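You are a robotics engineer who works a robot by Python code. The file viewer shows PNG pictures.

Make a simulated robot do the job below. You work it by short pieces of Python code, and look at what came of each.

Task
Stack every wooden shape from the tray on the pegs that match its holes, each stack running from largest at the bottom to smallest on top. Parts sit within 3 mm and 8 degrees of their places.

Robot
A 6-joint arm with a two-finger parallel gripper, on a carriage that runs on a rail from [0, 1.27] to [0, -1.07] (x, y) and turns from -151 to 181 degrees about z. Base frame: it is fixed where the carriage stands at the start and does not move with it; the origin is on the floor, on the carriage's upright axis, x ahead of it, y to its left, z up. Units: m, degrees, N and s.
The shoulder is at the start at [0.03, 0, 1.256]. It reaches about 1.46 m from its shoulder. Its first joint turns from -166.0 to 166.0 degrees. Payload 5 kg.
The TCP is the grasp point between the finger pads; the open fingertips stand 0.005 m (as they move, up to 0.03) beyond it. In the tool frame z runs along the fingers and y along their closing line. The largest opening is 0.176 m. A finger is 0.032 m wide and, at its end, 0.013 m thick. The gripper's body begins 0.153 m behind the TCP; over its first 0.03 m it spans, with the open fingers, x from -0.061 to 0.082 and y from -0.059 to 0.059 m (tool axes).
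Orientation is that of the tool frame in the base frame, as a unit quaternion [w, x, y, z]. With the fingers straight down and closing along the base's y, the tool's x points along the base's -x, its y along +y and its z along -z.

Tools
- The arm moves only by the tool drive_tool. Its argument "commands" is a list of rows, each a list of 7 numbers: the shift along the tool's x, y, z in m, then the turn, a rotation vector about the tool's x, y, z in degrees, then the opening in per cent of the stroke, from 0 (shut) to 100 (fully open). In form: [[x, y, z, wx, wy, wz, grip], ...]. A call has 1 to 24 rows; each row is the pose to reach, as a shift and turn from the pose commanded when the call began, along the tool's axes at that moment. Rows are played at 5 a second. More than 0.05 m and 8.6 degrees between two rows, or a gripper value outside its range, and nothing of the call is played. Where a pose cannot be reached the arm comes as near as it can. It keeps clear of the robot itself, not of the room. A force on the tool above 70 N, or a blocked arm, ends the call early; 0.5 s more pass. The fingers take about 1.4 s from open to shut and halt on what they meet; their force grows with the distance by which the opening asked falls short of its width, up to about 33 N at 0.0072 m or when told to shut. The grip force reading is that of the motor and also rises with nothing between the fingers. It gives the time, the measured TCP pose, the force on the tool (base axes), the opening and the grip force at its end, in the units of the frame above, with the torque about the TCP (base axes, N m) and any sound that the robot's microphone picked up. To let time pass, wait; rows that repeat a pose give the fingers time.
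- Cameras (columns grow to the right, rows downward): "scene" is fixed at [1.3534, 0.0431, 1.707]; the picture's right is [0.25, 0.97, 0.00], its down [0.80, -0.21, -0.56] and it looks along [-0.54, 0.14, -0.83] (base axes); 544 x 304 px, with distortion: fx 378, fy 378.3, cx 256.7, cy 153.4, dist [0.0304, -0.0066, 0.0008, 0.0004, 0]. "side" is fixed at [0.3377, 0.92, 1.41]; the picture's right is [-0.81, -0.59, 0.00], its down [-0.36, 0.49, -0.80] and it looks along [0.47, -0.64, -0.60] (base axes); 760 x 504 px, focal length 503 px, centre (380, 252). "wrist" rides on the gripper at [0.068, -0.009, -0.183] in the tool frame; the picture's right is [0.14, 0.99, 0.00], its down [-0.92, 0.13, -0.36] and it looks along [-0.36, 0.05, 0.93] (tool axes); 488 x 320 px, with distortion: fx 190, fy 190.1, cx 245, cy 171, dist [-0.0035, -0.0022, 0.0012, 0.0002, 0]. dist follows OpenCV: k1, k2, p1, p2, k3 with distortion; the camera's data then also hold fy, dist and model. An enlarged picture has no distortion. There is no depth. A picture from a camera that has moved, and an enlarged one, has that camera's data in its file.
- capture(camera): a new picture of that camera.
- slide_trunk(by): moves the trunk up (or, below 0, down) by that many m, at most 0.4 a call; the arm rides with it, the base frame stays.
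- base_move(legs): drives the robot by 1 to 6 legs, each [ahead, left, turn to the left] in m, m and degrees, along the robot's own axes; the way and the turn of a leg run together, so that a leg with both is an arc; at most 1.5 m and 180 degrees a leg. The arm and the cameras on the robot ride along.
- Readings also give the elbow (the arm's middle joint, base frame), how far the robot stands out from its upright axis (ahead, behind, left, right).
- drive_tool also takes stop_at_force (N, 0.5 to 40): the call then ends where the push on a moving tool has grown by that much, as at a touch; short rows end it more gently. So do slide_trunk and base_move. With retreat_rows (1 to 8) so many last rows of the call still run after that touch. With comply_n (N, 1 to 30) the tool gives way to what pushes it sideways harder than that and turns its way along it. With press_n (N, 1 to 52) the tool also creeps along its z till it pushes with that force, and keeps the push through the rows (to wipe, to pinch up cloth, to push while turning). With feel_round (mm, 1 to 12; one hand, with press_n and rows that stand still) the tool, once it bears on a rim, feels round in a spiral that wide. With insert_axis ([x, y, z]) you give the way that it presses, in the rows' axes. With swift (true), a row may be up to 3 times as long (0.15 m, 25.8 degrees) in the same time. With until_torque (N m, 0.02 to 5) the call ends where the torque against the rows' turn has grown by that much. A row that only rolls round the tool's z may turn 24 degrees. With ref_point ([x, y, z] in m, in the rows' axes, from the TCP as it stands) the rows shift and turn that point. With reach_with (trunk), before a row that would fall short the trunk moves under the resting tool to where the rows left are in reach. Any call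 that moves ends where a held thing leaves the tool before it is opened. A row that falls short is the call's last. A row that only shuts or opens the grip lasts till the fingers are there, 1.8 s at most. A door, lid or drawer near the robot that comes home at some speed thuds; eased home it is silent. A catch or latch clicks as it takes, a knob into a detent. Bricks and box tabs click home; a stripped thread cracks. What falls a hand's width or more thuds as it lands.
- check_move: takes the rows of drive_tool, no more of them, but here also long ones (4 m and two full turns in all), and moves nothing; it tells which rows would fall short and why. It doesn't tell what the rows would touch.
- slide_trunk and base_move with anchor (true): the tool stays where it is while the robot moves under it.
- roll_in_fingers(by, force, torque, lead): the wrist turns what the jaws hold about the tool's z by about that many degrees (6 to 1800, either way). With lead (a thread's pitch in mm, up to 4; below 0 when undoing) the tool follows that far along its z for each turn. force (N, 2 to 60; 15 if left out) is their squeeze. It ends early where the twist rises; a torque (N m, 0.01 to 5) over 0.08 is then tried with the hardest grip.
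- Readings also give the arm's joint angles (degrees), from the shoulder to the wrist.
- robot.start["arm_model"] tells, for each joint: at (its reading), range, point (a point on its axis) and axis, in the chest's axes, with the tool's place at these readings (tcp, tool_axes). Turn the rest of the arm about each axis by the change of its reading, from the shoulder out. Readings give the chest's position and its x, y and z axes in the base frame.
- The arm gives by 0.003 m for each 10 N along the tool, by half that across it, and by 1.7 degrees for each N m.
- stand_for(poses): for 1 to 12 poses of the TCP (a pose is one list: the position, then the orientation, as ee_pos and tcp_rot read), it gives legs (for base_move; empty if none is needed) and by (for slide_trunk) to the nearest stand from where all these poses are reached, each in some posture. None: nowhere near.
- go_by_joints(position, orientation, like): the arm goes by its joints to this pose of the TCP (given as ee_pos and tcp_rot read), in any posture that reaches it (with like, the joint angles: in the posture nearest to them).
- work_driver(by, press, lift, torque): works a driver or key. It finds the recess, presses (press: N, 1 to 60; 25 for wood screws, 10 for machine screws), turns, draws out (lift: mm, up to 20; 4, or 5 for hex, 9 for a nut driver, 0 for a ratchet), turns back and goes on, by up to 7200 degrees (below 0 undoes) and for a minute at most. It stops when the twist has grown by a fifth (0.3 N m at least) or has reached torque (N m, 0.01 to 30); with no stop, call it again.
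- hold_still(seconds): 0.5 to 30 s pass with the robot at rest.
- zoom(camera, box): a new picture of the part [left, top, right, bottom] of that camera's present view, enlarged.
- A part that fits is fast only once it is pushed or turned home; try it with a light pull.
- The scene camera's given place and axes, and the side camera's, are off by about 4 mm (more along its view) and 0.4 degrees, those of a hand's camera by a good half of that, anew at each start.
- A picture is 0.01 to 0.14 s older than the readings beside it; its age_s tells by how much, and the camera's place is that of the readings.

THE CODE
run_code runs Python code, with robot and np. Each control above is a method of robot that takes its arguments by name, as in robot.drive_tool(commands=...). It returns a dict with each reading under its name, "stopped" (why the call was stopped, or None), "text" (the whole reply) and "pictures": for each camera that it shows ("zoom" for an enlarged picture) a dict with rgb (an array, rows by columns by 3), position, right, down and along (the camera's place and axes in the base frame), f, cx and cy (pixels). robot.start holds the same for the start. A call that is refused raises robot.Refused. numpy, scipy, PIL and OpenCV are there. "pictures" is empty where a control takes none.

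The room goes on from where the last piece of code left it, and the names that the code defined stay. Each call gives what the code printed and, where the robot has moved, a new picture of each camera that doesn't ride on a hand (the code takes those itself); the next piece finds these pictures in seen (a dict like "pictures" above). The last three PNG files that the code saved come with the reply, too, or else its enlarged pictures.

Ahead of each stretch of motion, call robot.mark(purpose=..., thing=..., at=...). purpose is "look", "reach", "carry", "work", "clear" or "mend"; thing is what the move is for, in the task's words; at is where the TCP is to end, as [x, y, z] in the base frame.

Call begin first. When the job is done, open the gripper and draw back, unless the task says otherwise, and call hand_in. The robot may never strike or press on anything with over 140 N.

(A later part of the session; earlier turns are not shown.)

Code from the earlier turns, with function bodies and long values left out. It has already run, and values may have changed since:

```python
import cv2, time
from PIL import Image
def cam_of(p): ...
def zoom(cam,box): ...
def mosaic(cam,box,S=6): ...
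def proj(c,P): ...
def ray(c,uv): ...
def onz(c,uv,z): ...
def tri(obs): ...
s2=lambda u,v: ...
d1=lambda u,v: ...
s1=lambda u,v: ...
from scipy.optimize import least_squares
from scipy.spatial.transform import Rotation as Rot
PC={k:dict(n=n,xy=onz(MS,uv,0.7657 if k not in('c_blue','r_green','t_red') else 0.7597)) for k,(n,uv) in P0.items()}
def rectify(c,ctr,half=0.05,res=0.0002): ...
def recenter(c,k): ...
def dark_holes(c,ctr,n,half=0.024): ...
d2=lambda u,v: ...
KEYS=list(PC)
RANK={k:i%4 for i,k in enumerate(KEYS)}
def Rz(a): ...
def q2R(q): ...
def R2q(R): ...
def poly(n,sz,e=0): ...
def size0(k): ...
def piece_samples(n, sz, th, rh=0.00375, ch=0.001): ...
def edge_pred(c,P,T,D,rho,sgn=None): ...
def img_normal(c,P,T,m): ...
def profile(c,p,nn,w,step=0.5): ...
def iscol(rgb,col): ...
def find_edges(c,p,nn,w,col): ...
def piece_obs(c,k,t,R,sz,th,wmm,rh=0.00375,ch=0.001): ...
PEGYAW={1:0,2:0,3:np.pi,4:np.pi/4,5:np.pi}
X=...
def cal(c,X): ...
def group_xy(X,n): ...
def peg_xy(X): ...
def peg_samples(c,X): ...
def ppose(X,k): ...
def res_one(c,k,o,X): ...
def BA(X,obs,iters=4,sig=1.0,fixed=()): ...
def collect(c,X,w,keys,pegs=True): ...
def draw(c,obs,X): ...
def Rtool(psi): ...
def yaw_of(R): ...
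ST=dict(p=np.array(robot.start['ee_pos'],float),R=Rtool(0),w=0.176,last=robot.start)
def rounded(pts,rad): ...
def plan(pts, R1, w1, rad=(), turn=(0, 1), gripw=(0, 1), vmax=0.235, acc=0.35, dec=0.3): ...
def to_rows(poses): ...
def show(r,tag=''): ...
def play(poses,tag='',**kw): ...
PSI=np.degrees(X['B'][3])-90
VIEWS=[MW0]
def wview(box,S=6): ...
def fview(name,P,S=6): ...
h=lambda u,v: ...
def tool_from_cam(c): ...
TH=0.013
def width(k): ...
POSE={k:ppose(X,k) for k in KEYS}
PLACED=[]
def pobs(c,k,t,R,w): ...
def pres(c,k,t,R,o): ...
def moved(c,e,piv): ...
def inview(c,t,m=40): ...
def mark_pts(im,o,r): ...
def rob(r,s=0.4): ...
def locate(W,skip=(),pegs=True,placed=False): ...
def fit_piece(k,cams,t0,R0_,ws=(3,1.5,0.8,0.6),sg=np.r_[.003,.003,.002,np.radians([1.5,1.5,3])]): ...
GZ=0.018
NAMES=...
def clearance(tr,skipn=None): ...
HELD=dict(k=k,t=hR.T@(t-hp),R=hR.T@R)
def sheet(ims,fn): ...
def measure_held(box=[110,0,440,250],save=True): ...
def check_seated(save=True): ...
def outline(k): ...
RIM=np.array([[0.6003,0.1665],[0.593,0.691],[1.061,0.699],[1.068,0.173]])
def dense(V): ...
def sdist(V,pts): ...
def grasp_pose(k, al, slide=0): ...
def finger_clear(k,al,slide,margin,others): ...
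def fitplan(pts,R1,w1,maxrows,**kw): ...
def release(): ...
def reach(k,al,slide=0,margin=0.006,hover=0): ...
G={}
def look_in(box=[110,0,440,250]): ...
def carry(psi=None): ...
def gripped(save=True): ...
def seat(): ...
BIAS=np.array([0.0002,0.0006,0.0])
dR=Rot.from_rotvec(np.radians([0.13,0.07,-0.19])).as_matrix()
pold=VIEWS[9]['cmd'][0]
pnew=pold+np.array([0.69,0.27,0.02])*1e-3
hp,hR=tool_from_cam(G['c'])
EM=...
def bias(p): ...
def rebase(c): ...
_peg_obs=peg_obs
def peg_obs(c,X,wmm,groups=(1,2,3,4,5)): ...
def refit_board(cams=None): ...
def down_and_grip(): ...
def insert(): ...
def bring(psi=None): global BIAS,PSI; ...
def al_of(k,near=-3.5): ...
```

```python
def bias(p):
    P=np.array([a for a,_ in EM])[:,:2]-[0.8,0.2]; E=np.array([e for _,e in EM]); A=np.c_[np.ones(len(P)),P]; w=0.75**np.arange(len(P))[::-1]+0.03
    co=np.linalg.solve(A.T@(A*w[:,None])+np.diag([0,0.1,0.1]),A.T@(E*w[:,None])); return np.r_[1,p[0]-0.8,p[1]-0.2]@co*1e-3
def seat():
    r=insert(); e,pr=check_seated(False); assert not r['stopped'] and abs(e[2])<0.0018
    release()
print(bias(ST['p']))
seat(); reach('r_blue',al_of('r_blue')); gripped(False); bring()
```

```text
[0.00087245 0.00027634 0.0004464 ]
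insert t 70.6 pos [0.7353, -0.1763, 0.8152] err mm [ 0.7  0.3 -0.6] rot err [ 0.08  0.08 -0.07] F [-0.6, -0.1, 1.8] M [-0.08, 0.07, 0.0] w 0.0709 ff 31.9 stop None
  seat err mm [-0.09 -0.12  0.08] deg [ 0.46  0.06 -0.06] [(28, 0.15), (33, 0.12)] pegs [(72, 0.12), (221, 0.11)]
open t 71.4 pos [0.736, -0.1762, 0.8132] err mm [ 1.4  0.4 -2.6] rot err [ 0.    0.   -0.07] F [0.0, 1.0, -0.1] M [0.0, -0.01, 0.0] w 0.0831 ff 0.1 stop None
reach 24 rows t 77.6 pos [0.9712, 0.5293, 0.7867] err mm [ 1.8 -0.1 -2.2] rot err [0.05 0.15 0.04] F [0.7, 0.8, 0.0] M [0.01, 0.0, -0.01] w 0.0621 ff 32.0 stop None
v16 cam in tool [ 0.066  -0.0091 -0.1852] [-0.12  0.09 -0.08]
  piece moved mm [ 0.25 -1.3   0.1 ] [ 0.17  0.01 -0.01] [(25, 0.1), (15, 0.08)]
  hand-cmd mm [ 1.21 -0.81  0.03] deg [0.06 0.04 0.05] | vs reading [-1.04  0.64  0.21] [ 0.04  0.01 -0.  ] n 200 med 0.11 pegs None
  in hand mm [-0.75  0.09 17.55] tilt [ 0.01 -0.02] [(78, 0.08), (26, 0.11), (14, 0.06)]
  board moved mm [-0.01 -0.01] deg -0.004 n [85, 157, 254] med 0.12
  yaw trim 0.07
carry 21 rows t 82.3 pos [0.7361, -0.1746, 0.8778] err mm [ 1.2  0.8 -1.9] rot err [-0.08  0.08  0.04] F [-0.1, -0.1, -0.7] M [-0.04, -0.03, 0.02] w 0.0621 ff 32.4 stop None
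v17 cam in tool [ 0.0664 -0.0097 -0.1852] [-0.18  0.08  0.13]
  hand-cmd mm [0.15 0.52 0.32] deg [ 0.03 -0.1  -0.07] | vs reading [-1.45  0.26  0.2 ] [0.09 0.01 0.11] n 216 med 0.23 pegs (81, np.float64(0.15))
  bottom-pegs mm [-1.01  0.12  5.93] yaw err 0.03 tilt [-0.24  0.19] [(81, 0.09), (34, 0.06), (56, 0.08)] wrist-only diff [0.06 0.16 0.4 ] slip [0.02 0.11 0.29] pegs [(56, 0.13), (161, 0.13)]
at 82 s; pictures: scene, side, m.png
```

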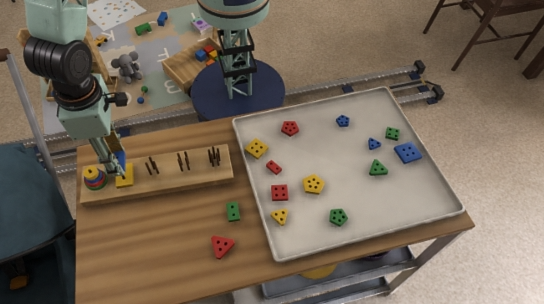

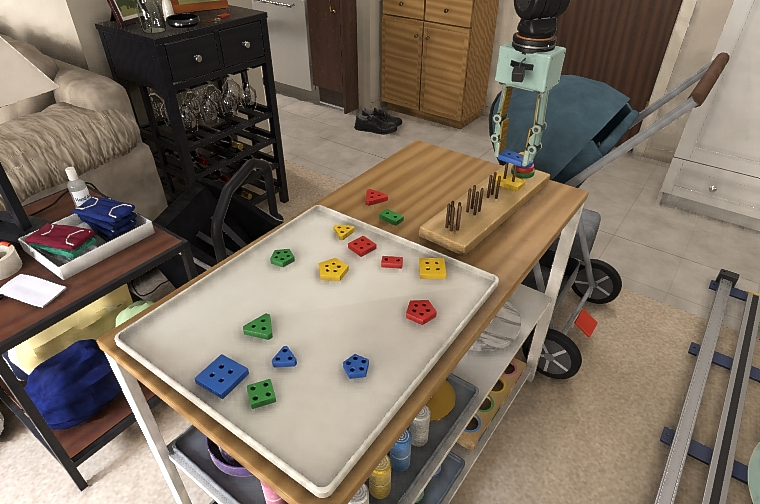

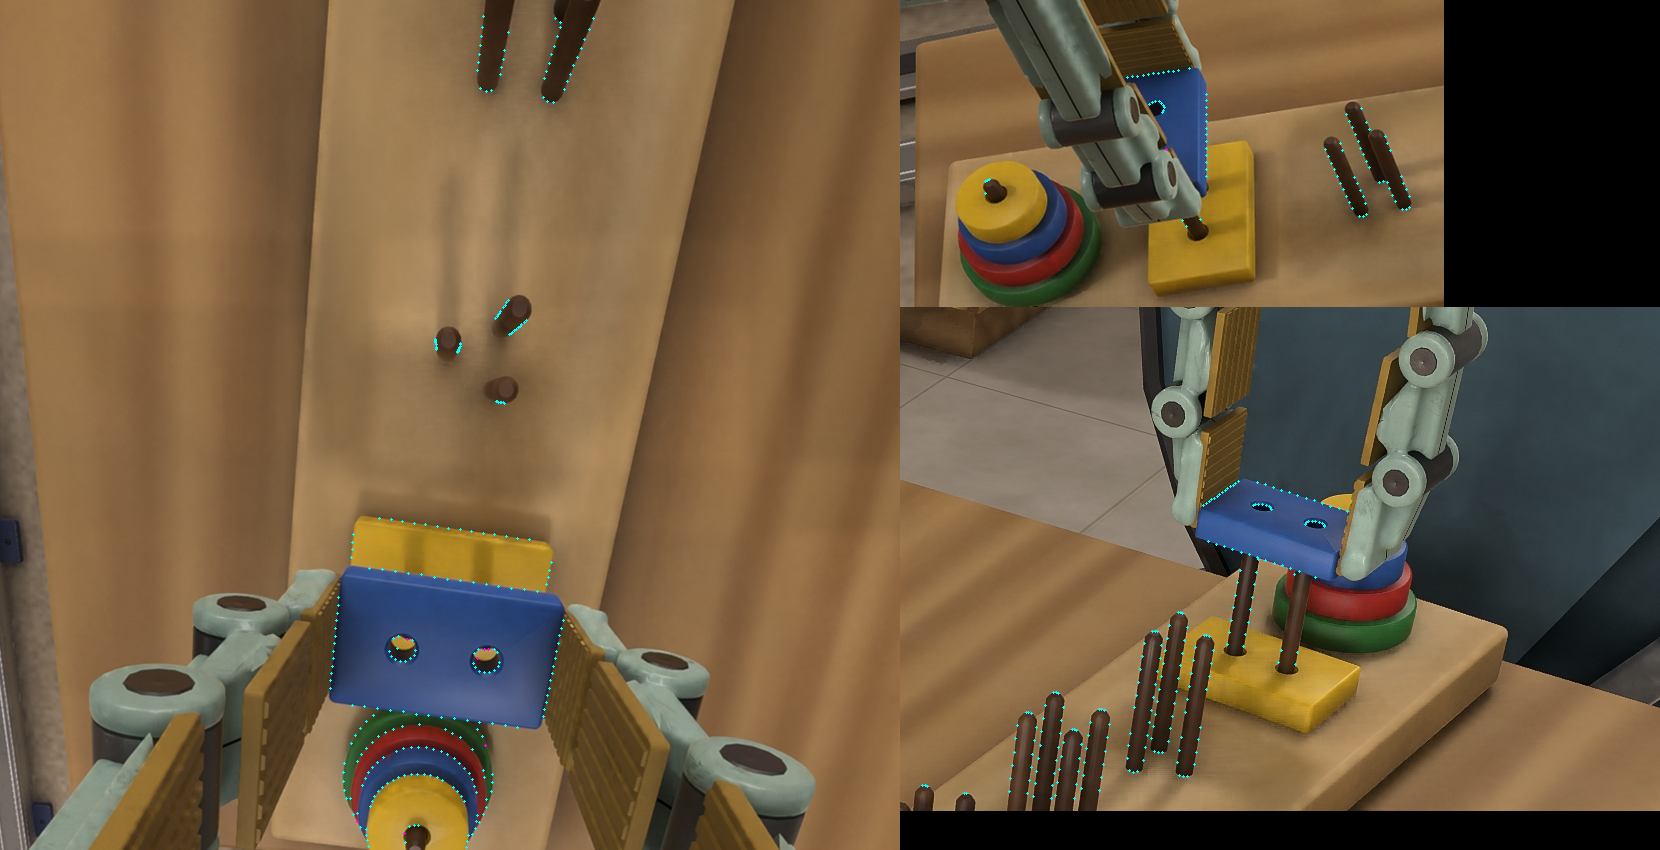

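```python
def small(fn='m.png',s=0.6):
    im=Image.open(fn); im.resize((int(im.width*s),int(im.height*s)),Image.LANCZOS).save(fn)
seat(); reach('r_green',al_of('r_green')); gripped(False); bring(); small()
```

```text
insert t 85.0 pos [0.7364, -0.175, 0.8247] err mm [ 0.9  0.5 -1.1] rot err [ 0.    0.16 -0.16] F [-0.5, 0.3, -0.2] M [0.01, -0.02, 0.03] w 0.0621 ff 31.7 stop None
  seat err mm [ 0.04 -0.1  -0.01] deg [-0.28 -0.13 -0.07] [(28, 0.06), (39, 0.08)] pegs [(61, 0.15), (194, 0.11)]
open t 85.8 pos [0.7364, -0.1749, 0.8247] err mm [ 0.9  0.6 -1.1] rot err [-0.08  0.08  0.  ] F [-0.6, -0.2, 0.0] M [-0.03, 0.04, 0.0] w 0.074 ff 0.0 stop None
reach 15 rows t 89.5 pos [0.9093, 0.0958, 0.7831] err mm [ 3.7  0.4 -0.1] rot err [-0.16  0.01 -0.13] F [-0.5, 0.2, -0.1] M [-0.02, 0.02, -0.02] w 0.0529 ff 23.3 stop None
v18 cam in tool [ 0.0675 -0.0103 -0.1825] [-0.15  0.09  0.14]
  piece moved mm [ 1.4  -0.19  0.21] [ 0.49 -0.12  0.18] [(0, None), (49, 0.1)]
  hand-cmd mm [2.19 0.44 0.13] deg [-0.12 -0.04 -0.25] | vs reading [-1.34 -0.72  0.87] [0.01 0.1  0.1 ] n 239 med 0.16 pegs (41, np.float64(0.09))
  in hand mm [-0.58  0.11 17.76] tilt [-0.38  0.06] [(69, 0.18), (0, None), (48, 0.13)]
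  board moved mm [0.   0.03] deg 0.006 n [77, 75, 242] med 0.12
  yaw trim -0.2
carry 13 rows t 92.6 pos [0.738, -0.1769, 0.8813] err mm [ 3.  -1.3  1.4] rot err [-0.16  0.01 -0.03] F [-0.4, 0.8, 0.3] M [-0.01, -0.02, -0.02] w 0.0529 ff 32.4 stop None
v19 cam in tool [ 0.0674 -0.0107 -0.1822] [ 0.01  0.1  -0.07]
  hand-cmd mm [ 1.67 -0.9   0.92] deg [-0.1  -0.01  0.04] | vs reading [-0.41 -0.32  0.58] [ 0.   -0.02  0.08] n 240 med 0.22 pegs (84, np.float64(0.21))
  bottom-pegs mm [ 0.54 -1.35  6.59] yaw err -0.08 tilt [-0.   -0.05] [(79, 0.1), (31, 0.09), (55, 0.08)] wrist-only diff [0.08 0.03 0.03] slip [ 0.02  0.   -0.04] pegs [(60, 0.15), (137, 0.13)]
at 93 s; pictures: scene, side, m.png
```

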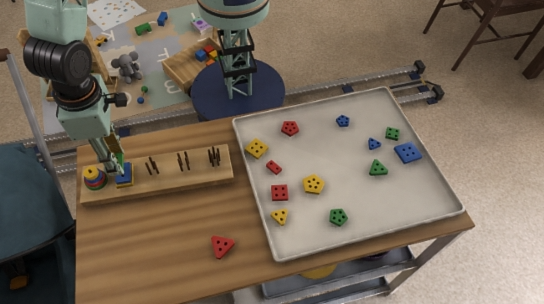

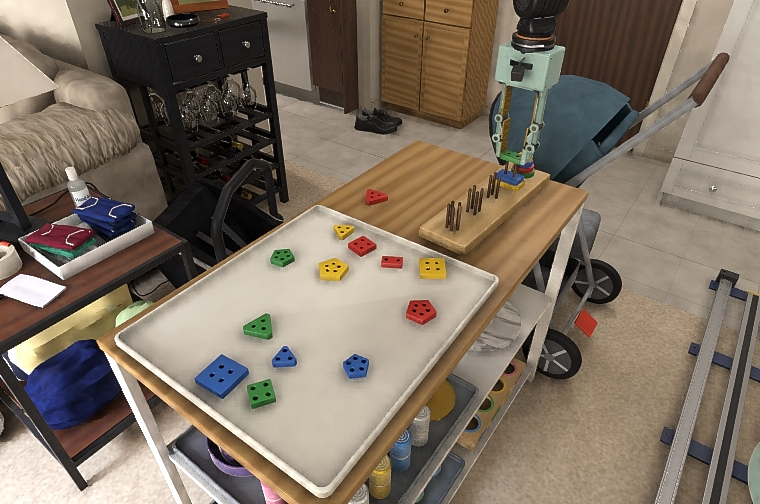

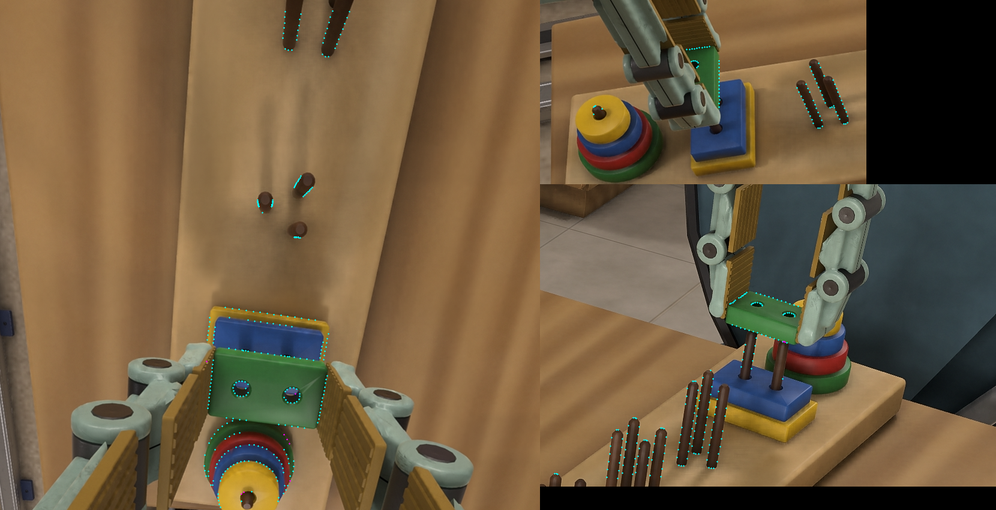

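```python
seat(); reach('r_red',al_of('r_red')); gripped(False); bring(); small()
```

```text
insert t 95.3 pos [0.7358, -0.1747, 0.8394] err mm [1.1 0.1 1. ] rot err [-0.08  0.08  0.05] F [-0.7, -0.4, -0.2] M [0.03, 0.01, -0.02] w 0.0529 ff 32.1 stop stopped in row 10: the force on the tool changed by as much as was asked; the commanded pose now lies on the row's line, as far along as the tool got
time_s: 95.3
ee_pos: [0.7358, -0.1747, 0.8394]
tcp_rot: [0.0, 0.73, 0.684, -0.001]
ft_force: [-0.7, -0.4, -0.2]
moment: [0.03, 0.01, -0.02]
gripper_width: 0.0529
finger_force: 32.1
joint angles: [33.9, 58.5, 0.0, 91.6, -0.3, 29.9, 60.1]
elbow: [0.5067, -0.0195, 1.5574]
joints allow a turn about the tool's z of: [110.0, -230.0]
trunk travel left (down, up): [-0.223, 0.127]
robot x, y, heading: [-0.001, 0.3009, 0.1]
stands out: [0.808, 0.247, 1.2, 1.6]
chest position: [0.001, 0.302, 1.2559]
chest axes: [[1.0, 0.0011, 0.0], [-0.0011, 1.0, 0.0], [0.0, 0.0, 1.0]]
stopped in row 10: the force on the tool changed by as much as was asked; the commanded pose now lies on the row's line, as far along as the tool got
  seat err mm [-0.22  0.67 -0.06] deg [ 0.36  0.22 -0.2 ] [(23, 0.06), (34, 0.11)] pegs [(59, 0.55), (156, 0.44)]
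Traceback (most recent call last):
  File "code31", line 2, in <module>
    seat(); reach('r_red',al_of('r_red')); gripped(False); bring(); small()
    ~~~~^^
  File "code29", line 6, in seat
    r=insert(); e,pr=check_seated(False); assert not r['stopped'] and abs(e[2])<0.0018
                                                 ^^^^^^^^^^^^^^^^^^^^^^^^^^^^^^^^^^^^^
AssertionError
at 95 s; pictures: scene, side, 450_zoom.png, 451_zoom.png
```

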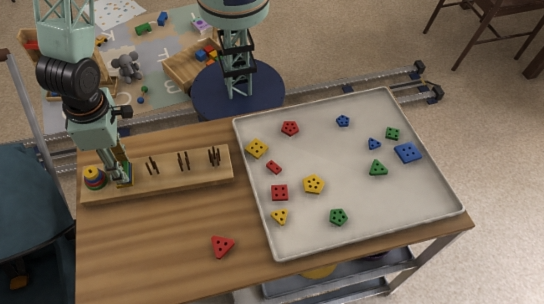

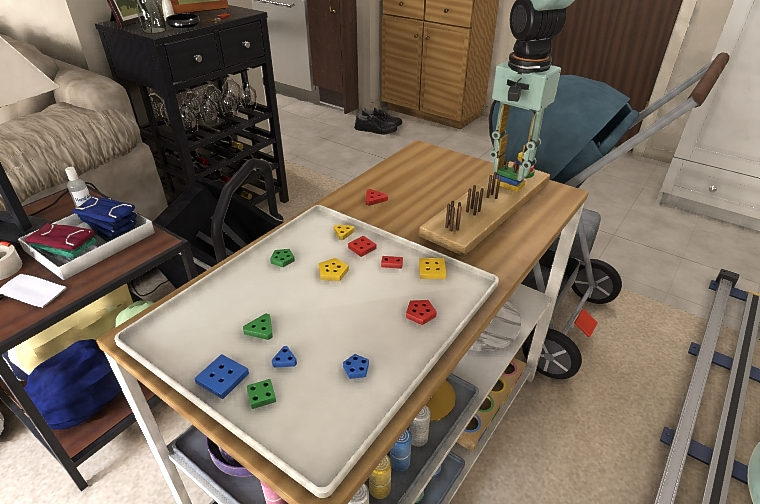

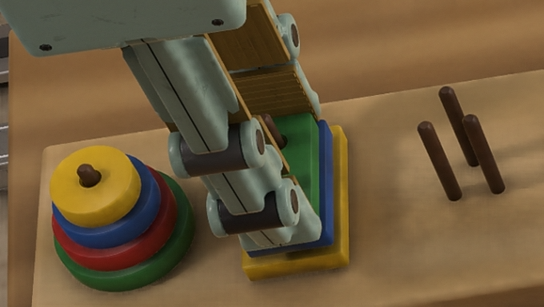

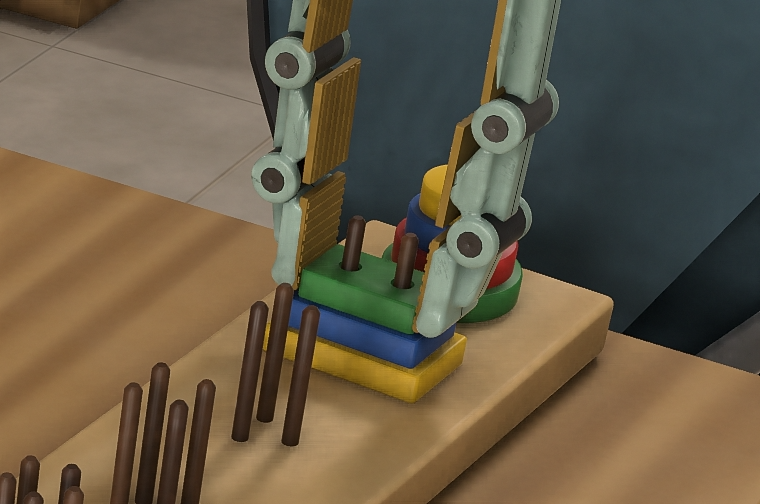

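```python
def fix_z(target):
    ST['p']=np.array(target,float); k=HELD['k']; hz=(POSE[k][0]-ST['R']@HELD['t'])[2]
    ST['p'][2]=max(target[2],0.5*(hz+ST['last']['ee_pos'][2]+0.001)); print('  cmd z reset by mm',(ST['p'][2]-target[2])*1e3)
fix_z([0.7347,-0.1748,0.8384])
def insert():
    k=HELD['k']; n=PC[k]['n']; off=HELD['off'].copy()
    assert np.linalg.norm(off[:2])<0.004 and off[2]>0.003 and np.linalg.norm(HELD['diff'][:2])<0.0012 and abs(HELD['dy'])<0.06 and np.linalg.norm(HELD['Rw'][:2,2])<0.03
    he=HELD['hp']-np.r_[HELD['diff'][:2],0]-ST['p']; off[:2]-=0.6*(he-bias(ST['p']))[:2]; EM.append((ST['p'].copy(),he*1e3))
    dR=Rz(HELD['dy']); arm=HELD['bot']-HELD['hp']; sh=-off-(dR@arm-arm); sh[2]=0
    depth=off[2]+X['peg'][1]-TH*RANK[k]-0.0004; R1=dR@ST['R']
    m=int(np.ceil((depth-0.005)/0.0049)); zs=np.r_[0.0025,np.linspace(0.0025,depth-0.0025,m+1)[1:],depth]
    tr=[(ST['p']+sh-[0,0,z],R1,ST['w']) for z in zs]; HELD['target']=tr[-1][0].copy()
    robot.mark(purpose='carry',thing=NAMES[k],at=tr[-1][0].tolist())
    return play(tr,'insert',stop_at_force=10)
def seat():
    r=insert(); e,pr=check_seated(False); assert abs(e[2])<0.0018 and abs(r['ee_pos'][2]+0.001-HELD['target'][2])<0.004
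    if r['stopped']: fix_z(HELD['target'])
    else: EM.append((ST['p'].copy(),(POSE[HELD['k']][0]-ST['R']@HELD['t']-ST['p'])*1e3)); print('  hand err at seat',EM[-1][1].round(2))
    release()
release(); reach('r_red',al_of('r_red')); refit_board(); gripped(False); bring(); small()
```

```text
cmd z reset by mm 1.400270562555761
open t 96.8 pos [0.7359, -0.1746, 0.8394] err mm [ 1.2  0.2 -0.4] rot err [-0.16  0.01  0.05] F [0.1, -0.3, 0.1] M [-0.03, 0.03, 0.01] w 0.065 ff 0.1 stop None
reach 17 rows t 101.5 pos [0.8021, 0.2393, 0.7887] err mm [ 2.4 -2.6 -0.2] rot err [ 0.01  0.26 -0.01] F [-0.2, -0.1, 0.1] M [-0.02, 0.0, 0.01] w 0.044 ff 32.2 stop None
  board moved mm [0.05 0.35] deg 0.002 n [67, 154, 235] med 0.1
v20 cam in tool [ 0.0689 -0.0099 -0.1817] [-0.07 -0.07 -0.1 ]
  piece moved mm [-0.08  0.01  0.18] [-0.27 -0.25  0.19] [(45, 0.2), (66, 0.12)]
  hand-cmd mm [ 1.78 -1.7  -1.07] deg [ 0.04  0.18 -0.01] | vs reading [ 0.01 -0.65  0.45] [ 0.09  0.05 -0.02] n 394 med 0.12 pegs (26, np.float64(0.13))
  in hand mm [ 1.59  0.13 16.34] tilt [ 0.34 -0.3 ] [(73, 0.23), (46, 0.19), (70, 0.14)]
  board moved mm [-0.01  0.08] deg 0.004 n [71, 156, 241] med 0.1
  yaw trim -0.18
carry 15 rows t 105.2 pos [0.7363, -0.1751, 0.8768] err mm [ 1.6  1.5 -1.7] rot err [-0.07  0.25  0.12] F [-0.6, 0.1, -0.2] M [-0.02, 0.02, 0.0] w 0.044 ff 32.2 stop None
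v21 cam in tool [ 0.0663 -0.0116 -0.1838] [-0.31 -0.01  0.08]
  hand-cmd mm [ 0.9   1.33 -0.41] deg [-0.08 -0.04  0.  ] | vs reading [0.28 0.58 0.59] [0.07 0.02 0.05] n 224 med 0.26 pegs (81, np.float64(0.23))
  bottom-pegs mm [-0.56  1.57  5.44] yaw err 0.1 tilt [-0.26  0.17] [(72, 0.13), (29, 0.17), (48, 0.1)] wrist-only diff [0.13 0.29 0.86] slip [-0.04  0.32  0.97] pegs [(60, 0.3), (136, 0.12)]
at 105 s; pictures: scene, side, m.png
```

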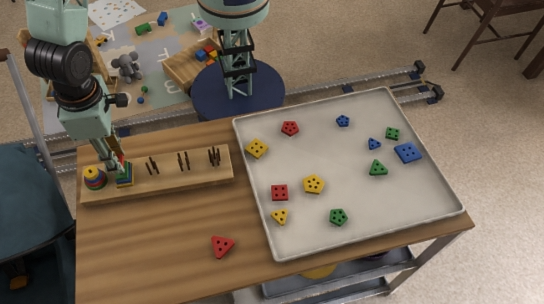

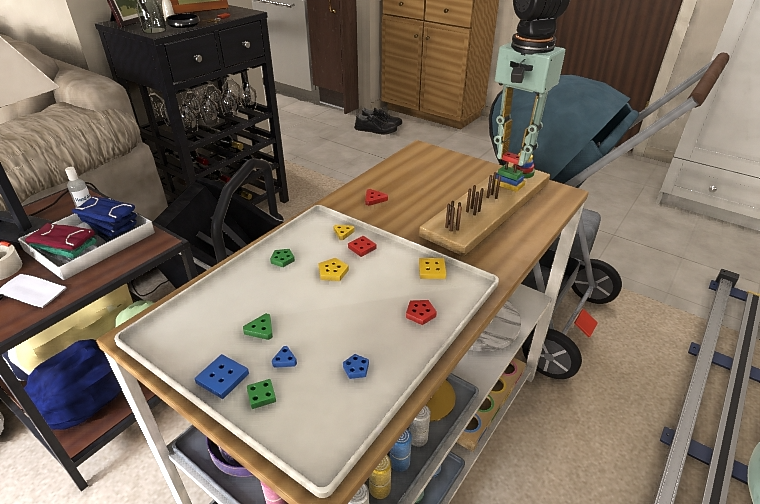

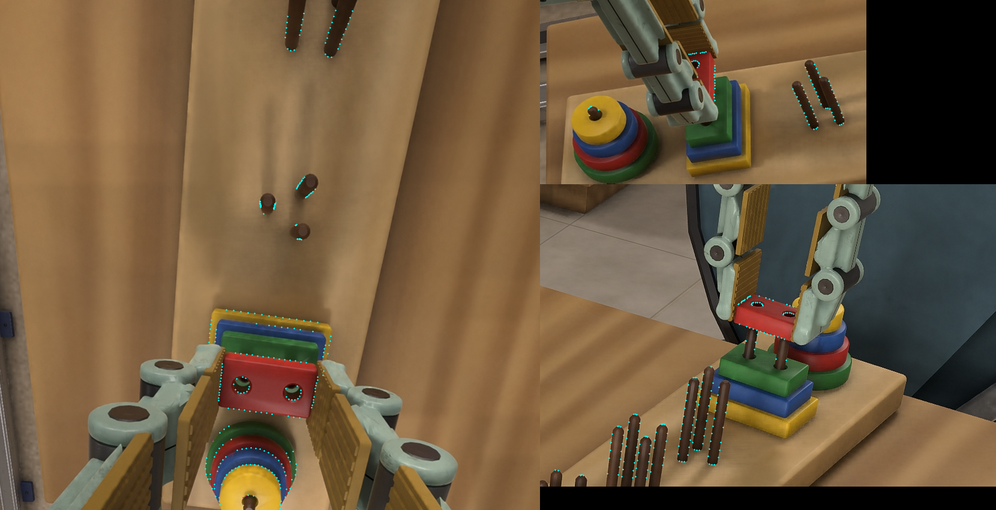

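```python
SE=[[0.55,1.0],[1.15,0.45],[0.7,0.6],[1.1,0.6],[1.33,0.28],[0.54,0.25],[1.15,0.3]]
def seatb():
    w=0.8**np.arange(len(SE))[::-1]; return np.r_[w@np.array(SE)/w.sum(),0]*1e-3
def bias(p):
    P=np.array([a for a,_ in EM])[:,:2]-[0.8,0.2]; E=np.array([e for _,e in EM]); A=np.c_[np.ones(len(P)),P]
    co=np.linalg.solve(A.T@A+np.diag([0,0.1,0.1]),A.T@E); return np.r_[1,p[0]-0.8,p[1]-0.2]@co*1e-3
def insert():
    k=HELD['k']; n=PC[k]['n']; off=HELD['off'].copy()
    assert np.linalg.norm(off[:2])<0.004 and off[2]>0.003 and np.linalg.norm(HELD['diff'][:2])<0.0012 and abs(HELD['dy'])<0.06 and np.linalg.norm(HELD['Rw'][:2,2])<0.03
    he=HELD['hp']-np.r_[HELD['diff'][:2],0]-ST['p']; off-=0.8*(he-seatb()); EM.append((ST['p'].copy(),he*1e3))
    dR=Rz(HELD['dy']); arm=HELD['bot']-HELD['hp']; sh=-off-(dR@arm-arm); sh[2]=0
    depth=off[2]+X['peg'][1]-TH*RANK[k]-0.0003; R1=dR@ST['R']
    m=int(np.ceil((depth-0.005)/0.0049)); zs=np.r_[0.0025,np.linspace(0.0025,depth-0.0025,m+1)[1:],depth]
    tr=[(ST['p']+sh-[0,0,z],R1,ST['w']) for z in zs]; HELD['target']=tr[-1][0].copy()
    robot.mark(purpose='carry',thing=NAMES[k],at=tr[-1][0].tolist())
    return play(tr,'insert',stop_at_force=10)
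def seat():
    r=insert(); e,pr=check_seated(False); assert abs(e[2])<0.0018 and abs(r['ee_pos'][2]+0.001-HELD['target'][2])<0.004
    if r['stopped']: fix_z(HELD['target'])
    he=(POSE[HELD['k']][0]-ST['R']@HELD['t']-ST['p'])*1e3; SE.append(he[:2]); print('  hand err at seat',he.round(2))
    release()
def bring(psi=None):
    global BIAS,PSI
    PSI=np.degrees(X['B'][3])-90; BIAS=seatb(); carry(psi); measure_held()
seat(); reach('t_red',al_of('t_red')); refit_board(); gripped()
```

```text
insert t 106.8 pos [0.7361, -0.1769, 0.8493] err mm [ 1.   0.8 -1.8] rot err [0.08 0.08 0.02] F [0.1, 0.4, 1.4] M [0.01, -0.02, 0.0] w 0.044 ff 32.1 stop None
  seat err mm [-0.39  0.35 -0.02] deg [ 0.05  0.1  -0.39] [(25, 0.11), (37, 0.11)] pegs [(61, 0.08), (129, 0.13)]
  hand err at seat [ 0.61  0.83 -1.27]
open t 107.6 pos [0.7361, -0.1769, 0.8491] err mm [ 1.   0.8 -2. ] rot err [0.01 0.16 0.02] F [-0.3, 0.2, -0.2] M [0.01, 0.03, 0.02] w 0.0563 ff 0.0 stop None
reach 15 rows t 112.0 pos [0.9871, 0.0423, 0.783] err mm [ 0.6  0.3 -0.6] rot err [-0.25  0.26 -0.09] F [-0.4, 0.3, 0.5] M [0.03, 0.02, 0.02] w 0.0552 ff 32.0 stop None
  board moved mm [-0.  0.] deg 0.005 n [63, 17, 235] med 0.1
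v22 cam in tool [ 0.0659 -0.0102 -0.1823] [-0.26  0.14 -0.06]
  piece moved mm [-0.43 -0.1  -0.02] [-0.07 -0.07 -0.58] [(40, 0.09), (75, 0.14)]
  hand-cmd mm [ 0.16  0.65 -0.27] deg [-0.02  0.11 -0.11] | vs reading [-1.17  0.65  1.26] [ 0.  0. -0.] n 76 med 0.18 pegs None
  in hand mm [-0.73  6.51 18.04] tilt [ 0.14 -0.16] [(80, 0.17), (37, 0.11), (77, 0.15)]
at 112 s; pictures: scene, side, g.png
```

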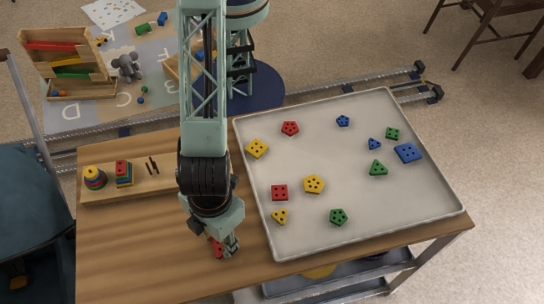

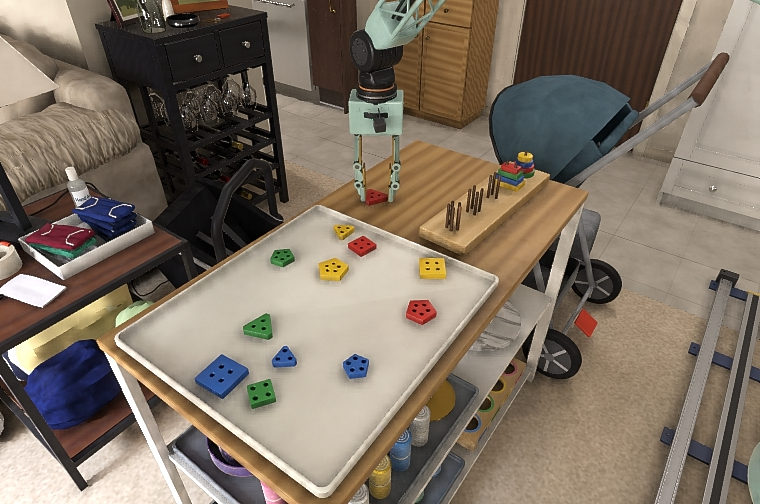

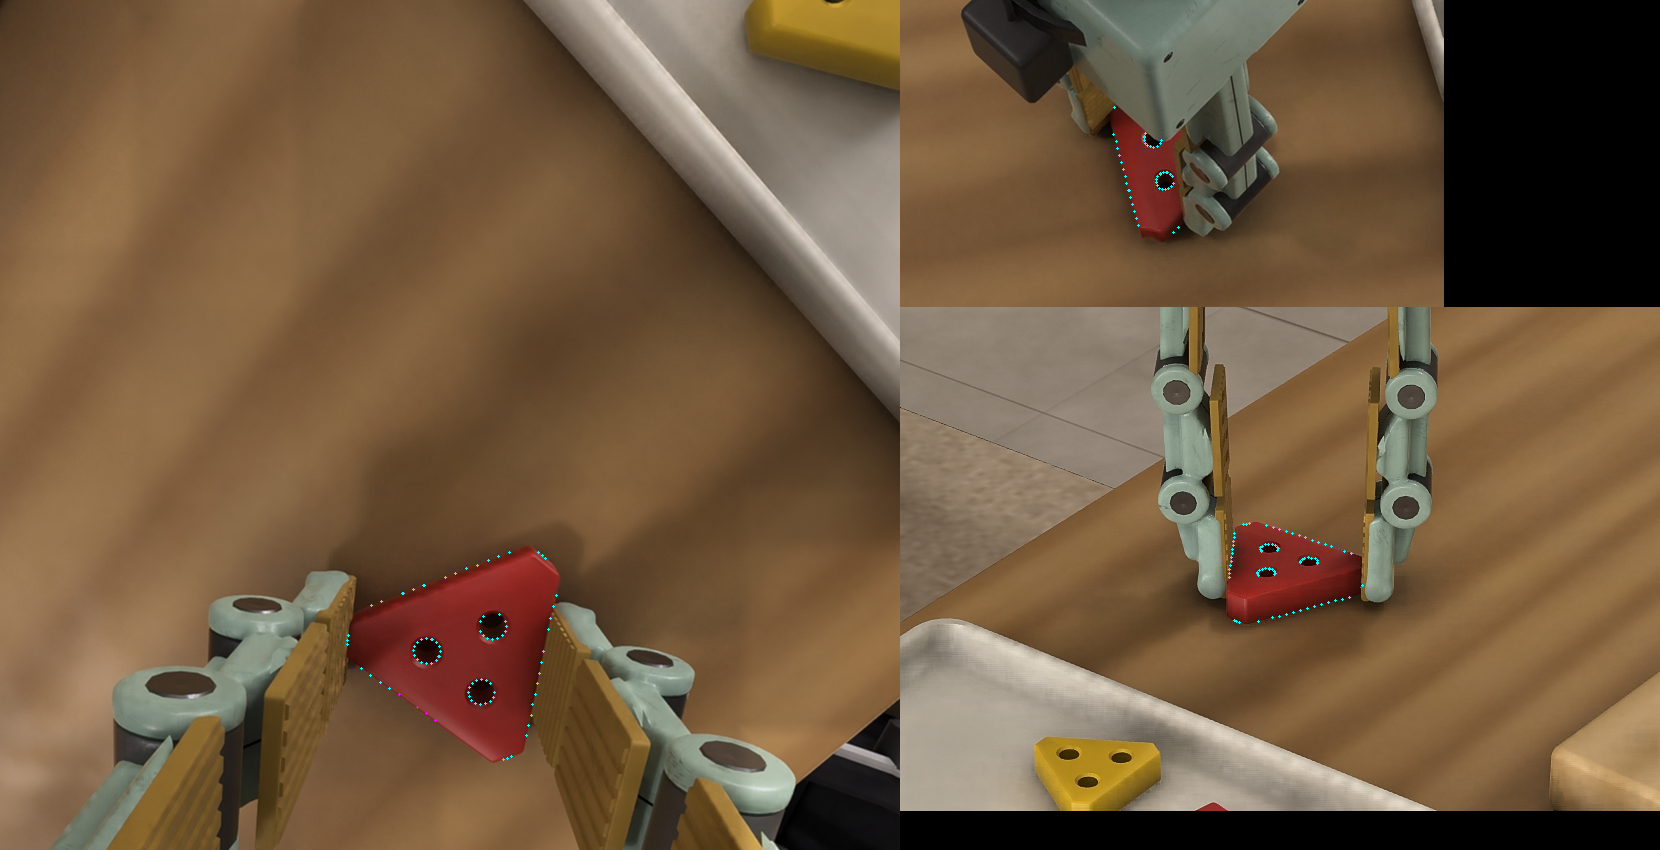

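```python
def clearance(tr,skipn=None):
    P=np.array([ST['p']]+[q[0] for q in tr]); ends=P[[0,-1]]; P=np.vstack([np.linspace(P[i],P[i+1],8) for i in range(len(P)-1)]); m=1
    for n in range(1,6):
        gq=group_xy(X,n); d=np.abs((P-gq)@Rz(X['B'][3])); near=(d[:,0]<0.085)&(d[:,1]<0.062)
        if n==skipn: e=ends[np.linalg.norm((ends-gq)[:,:2],axis=1).argmin()]; near&=np.linalg.norm((P-e)[:,:2],axis=1)>0.012
        if near.any(): m=min(m,(P[near,2]-0.031-gq[2]).min())
    return m
bring(); small()
```

```text
yaw trim 0.45
carry 12 rows t 114.9 pos [0.7346, -0.094, 0.879] err mm [ 0.8 -0.  -1.5] rot err [-0.08 -0.08  0.05] F [-0.2, -0.3, -0.1] M [-0.02, 0.0, 0.02] w 0.0552 ff 31.7 stop None
v23 cam in tool [ 0.0673 -0.0085 -0.1841] [-0.02 -0.01 -0.09]
  hand-cmd mm [ 0.71 -0.09  0.12] deg [-0.11 -0.06  0.12] | vs reading [-1.48 -0.17  0.57] [0.03 0.03 0.07] n 322 med 0.25 pegs (95, np.float64(0.18))
  bottom-pegs mm [-0.16 -0.94  5.69] yaw err -0.12 tilt [-0.18  0.32] [(81, 0.1), (21, 0.09), (65, 0.09)] wrist-only diff [ 0.14  0.04 -0.28] slip [ 0.08 -0.2  -0.72] pegs [(90, 0.42), (195, 0.12)]
at 115 s; pictures: scene, side, m.png
```

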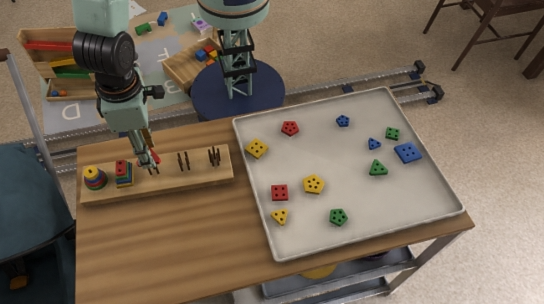

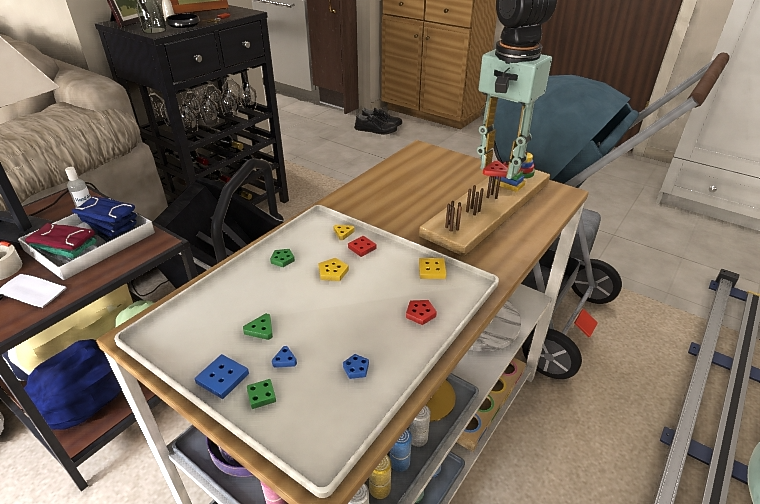

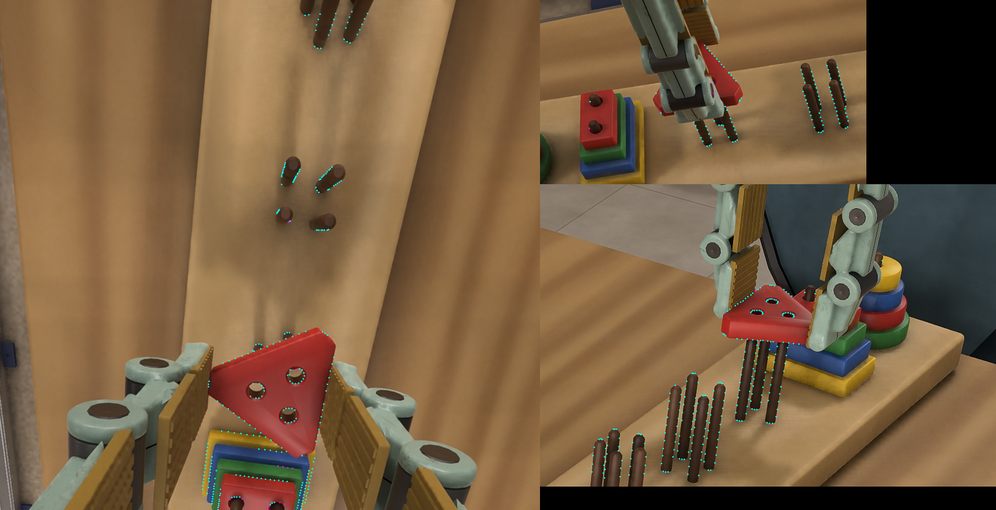

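```python
seat(); reach('t_green',al_of('t_green')); refit_board(); gripped(False); bring(); small()
```

```text
insert t 118.3 pos [0.7364, -0.0935, 0.8135] err mm [ 2.6  0.  -0.7] rot err [-0.17 -0.16  0.16] F [-0.1, 0.0, 0.7] M [-0.06, -0.01, -0.01] w 0.0552 ff 32.1 stop None
  seat err mm [ 0.04 -0.48 -0.02] deg [-0.12 -0.29  0.03] [(23, 0.1), (29, 0.33)] pegs [(52, 0.68), (202, 0.24)]
  hand err at seat [ 0.92 -0.19 -0.  ]
open t 118.8 pos [0.7365, -0.0935, 0.8136] err mm [ 2.7  0.  -0.6] rot err [-0.17 -0.16  0.16] F [0.3, -0.6, -1.1] M [0.04, 0.0, 0.01] w 0.067 ff 0.0 stop None
reach 22 rows t 124.1 pos [0.8753, 0.5361, 0.787] err mm [ 0.9  1.  -2.3] rot err [-0.16  0.01  0.12] F [0.0, 1.1, 0.0] M [-0.02, 0.04, -0.01] w 0.049 ff 24.4 stop None
  board moved mm [-0.05 -0.15] deg -0.002 n [43, 148, 211] med 0.1
v24 cam in tool [ 0.0667 -0.0102 -0.1829] [-0.15  0.1  -0.02]
  piece moved mm [-0.03  0.03  0.07] [ 0.14  0.05 -0.15] [(49, 0.12), (33, 0.12)]
  hand-cmd mm [ 0.38  0.7  -1.47] deg [-0.01 -0.12  0.09] | vs reading [-0.57 -0.26  1.1 ] [0.13 0.02 0.04] n 426 med 0.15 pegs None
  in hand mm [-1.02  5.85 16.38] tilt [-0.04  0.25] [(79, 0.18), (49, 0.11), (32, 0.1)]
  yaw trim 0.08
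carry 19 rows t 128.3 pos [0.7355, -0.0926, 0.8767] err mm [ 1.   1.1 -2.1] rot err [-0.08 -0.08  0.17] F [-0.1, -0.5, -0.6] M [0.0, 0.04, 0.01] w 0.049 ff 32.1 stop None
v25 cam in tool [ 0.0656 -0.0105 -0.1829] [-0.08  0.06 -0.17]
  hand-cmd mm [-0.04  0.49 -1.2 ] deg [ 0.04 -0.19  0.24] | vs reading [-0.76  0.64  1.15] [ 0.12 -0.02 -0.01] n 337 med 0.29 pegs (85, np.float64(0.24))
  bottom-pegs mm [-0.92  0.14  4.61] yaw err -0.24 tilt [0.05 0.08] [(81, 0.14), (20, 0.1), (72, 0.13)] wrist-only diff [0.01 0.28 0.88] slip [-0.03  0.26  0.67] pegs [(66, 0.32), (168, 0.13)]
at 128 s; pictures: scene, side, m.png
```

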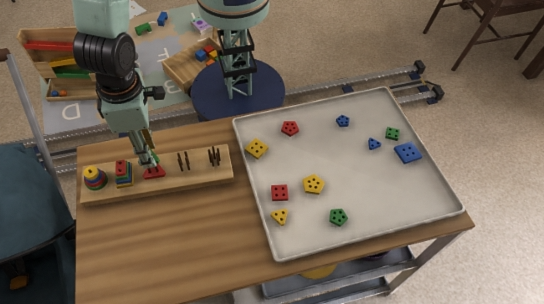

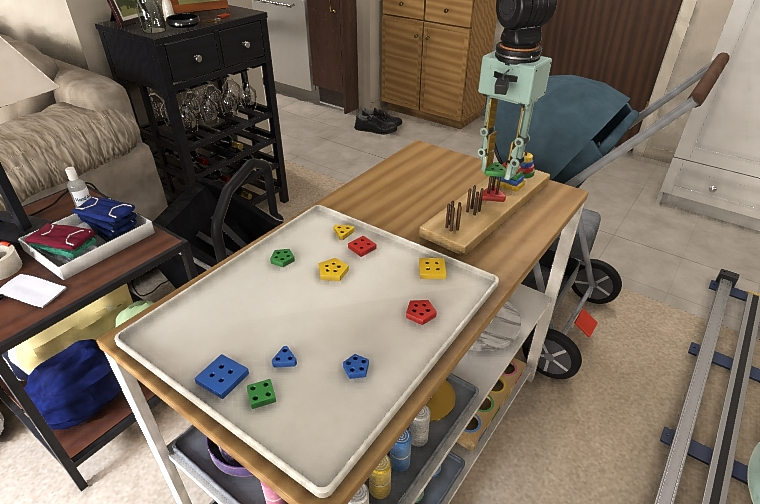

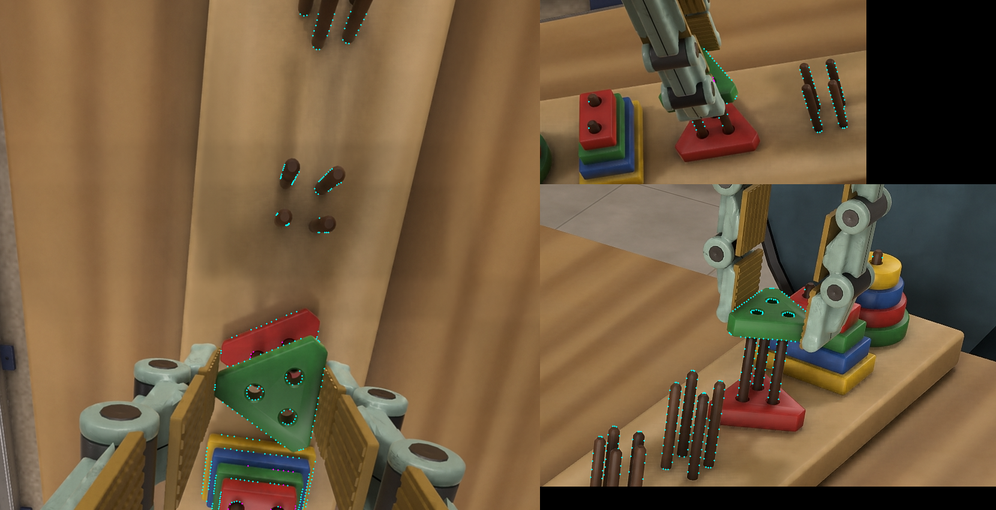

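```python
rest=[k for k in KEYS if k not in PLACED and k not in('t_green','t_yellow')]
print(al_of('t_yellow'),finger_clear('t_yellow',al_of('t_yellow'),0.002,0.005,rest))
seat(); reach('t_yellow',al_of('t_yellow'),slide=0.002,margin=0.005,hover=0.03)
def foot_view(fn='a.png'):
    c=look_in(); im=c['vis'].copy(); R=Rtool(G['psi']); h=ST['last']['gripper_width']/2
    for s in(-1,1):
        for z in(GZ,0.028):
            F=np.array([[-.017,s*h,z],[-.017,s*(h+.013),z],[.017,s*(h+.013),z],[.017,s*h,z]])@R.T+G['g']
            cv2.polylines(im,[proj(c,F).round().astype(np.int32)],True,(255,0,255) if z==GZ else (255,255,255),1)
    for z in(0.770,0.7585):
        for P in dense(RIM):
            if inview(c,np.r_[P,z],0): cv2.circle(im,tuple(int(x) for x in proj(c,np.r_[P,z]).round()),2,(255,0,0),-1)
    Image.fromarray(im[330:830,230:880]).resize((1300,1000),Image.BICUBIC).save(fn)
foot_view()
```

```text
-59.68817291810612 (np.float64(6.572121974915728), 'rim')
insert t 130.9 pos [0.7347, -0.0932, 0.8238] err mm [ 0.1  0.7 -1.8] rot err [-0.08 -0.08  0.09] F [-0.6, 0.8, 3.2] M [-0.03, -0.01, 0.04] w 0.049 ff 32.3 stop None
  seat err mm [ 0.25  0.1  -0.14] deg [-0.17 -0.03 -0.6 ] [(18, 0.14), (35, 0.1)] pegs [(58, 0.22), (183, 0.13)]
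  hand err at seat [ 0.99  0.44 -1.54]
open t 131.7 pos [0.7361, -0.0949, 0.824] err mm [ 1.5 -1.  -1.6] rot err [-0.08 -0.08  0.09] F [-0.2, 0.3, 0.0] M [-0.03, 0.0, -0.01] w 0.0607 ff 0.0 stop None
reach 15 rows t 135.3 pos [0.9544, 0.221, 0.8158] err mm [ 1.7  0.7 -3.8] rot err [ 0.    0.   -0.04] F [0.7, 0.5, 0.3] M [-0.03, 0.05, 0.03] w 0.0528 ff 0.0 stop None
v26 cam in tool [ 0.0681 -0.0087 -0.1849] [-0.04  0.01 -0.1 ]
  hand-cmd mm [ 1.52  0.57 -1.91] deg [-0.06 -0.03 -0.1 ] | vs reading [-1.77  0.48  0.11] [-0.   -0.04 -0.07] n 354 med 0.13 pegs None
at 135 s; pictures: scene, side, a.png
```

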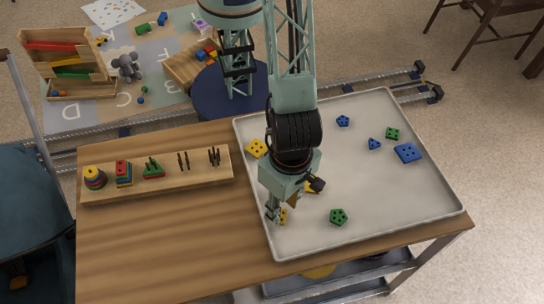

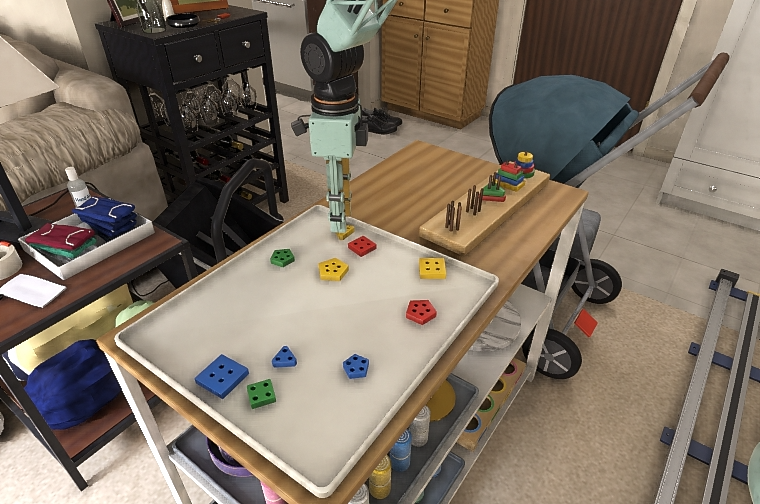

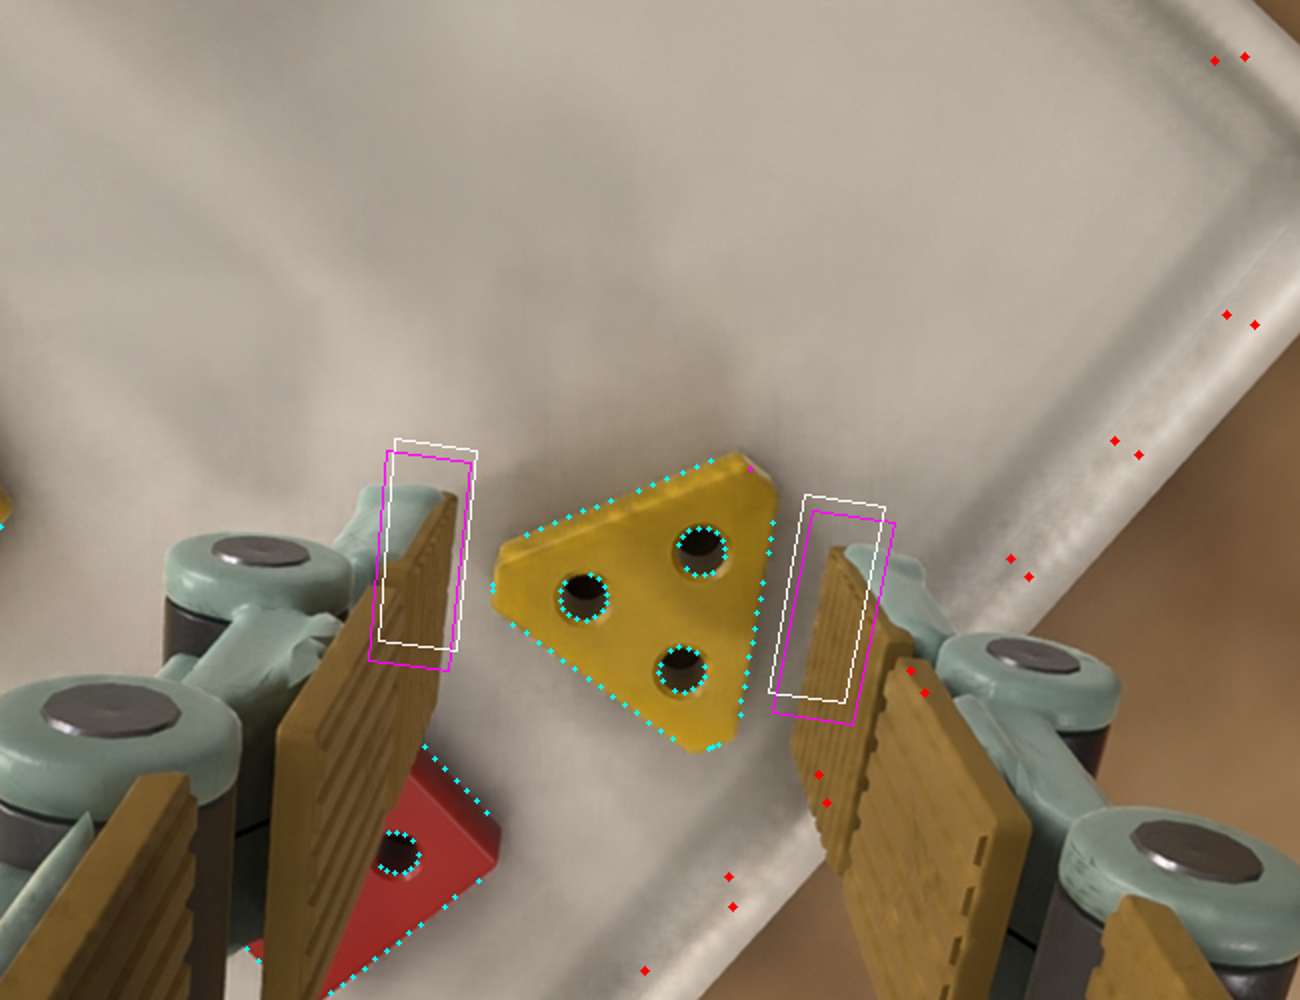

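```python
ST['p'][2]-=0.001; G['e'][2]+=0.001
for i in range(len(EM)-6,len(EM)): EM[i]=(EM[i][0],np.array(EM[i][1])+[0,0,1])
G['g']=grasp_pose('t_yellow',al_of('t_yellow'),0.003)[0]
down_and_grip(); refit_board(); gripped(); small('g.png'); bring(); small()
```

```text
grip t 137.3 pos [0.9543, 0.2218, 0.7886] err mm [ 1.2  1.2 -1.2] rot err [-0.03  0.11 -0.04] F [-0.3, 0.6, 0.4] M [0.02, 0.0, 0.01] w 0.042 ff 32.2 stop None
  board moved mm [ 0.05 -0.02] deg -0.004 n [26, 141, 193] med 0.11
v27 cam in tool [ 0.0676 -0.0086 -0.1834] [-0.11  0.07 -0.1 ]
  piece moved mm [-0.01  0.37  0.27] [ 0.04  0.05 -0.11] [(28, 0.2), (21, 0.14)]
  hand-cmd mm [ 1.08  0.73 -0.22] deg [-0.05  0.1  -0.07] | vs reading [-1.58  0.51  0.7 ] [ 0.06  0.07 -0.04] n 329 med 0.12 pegs None
  in hand mm [-2.95  4.91 18.01] tilt [-0.26 -0.08] [(70, 0.07), (29, 0.2), (21, 0.16)]
  yaw trim -0.08
carry 14 rows t 140.7 pos [0.7373, -0.0927, 0.88] err mm [ 1.7 -0.9 -0.5] rot err [ 0.08  0.08 -0.07] F [-0.7, 0.2, -0.3] M [0.05, 0.04, 0.02] w 0.042 ff 32.5 stop None
v28 cam in tool [ 0.0678 -0.0094 -0.1847] [-0.04 -0.01 -0.05]
  hand-cmd mm [ 1.34 -0.92  1.29] deg [ 0.08  0.04 -0.1 ] | vs reading [-1.   -0.71  0.13] [ 0.06 -0.    0.  ] n 359 med 0.35 pegs (95, np.float64(0.31))
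  bottom-pegs mm [ 0.23 -1.01  7.19] yaw err 0.29 tilt [ 0.1  -0.14] [(70, 0.11), (12, 0.08), (70, 0.14)] wrist-only diff [ 0.15 -0.03  0.69] slip [-0.01  0.21  0.6 ] pegs [(63, 0.15), (160, 0.12)]
at 141 s; pictures: scene, side, g.png, m.png
```

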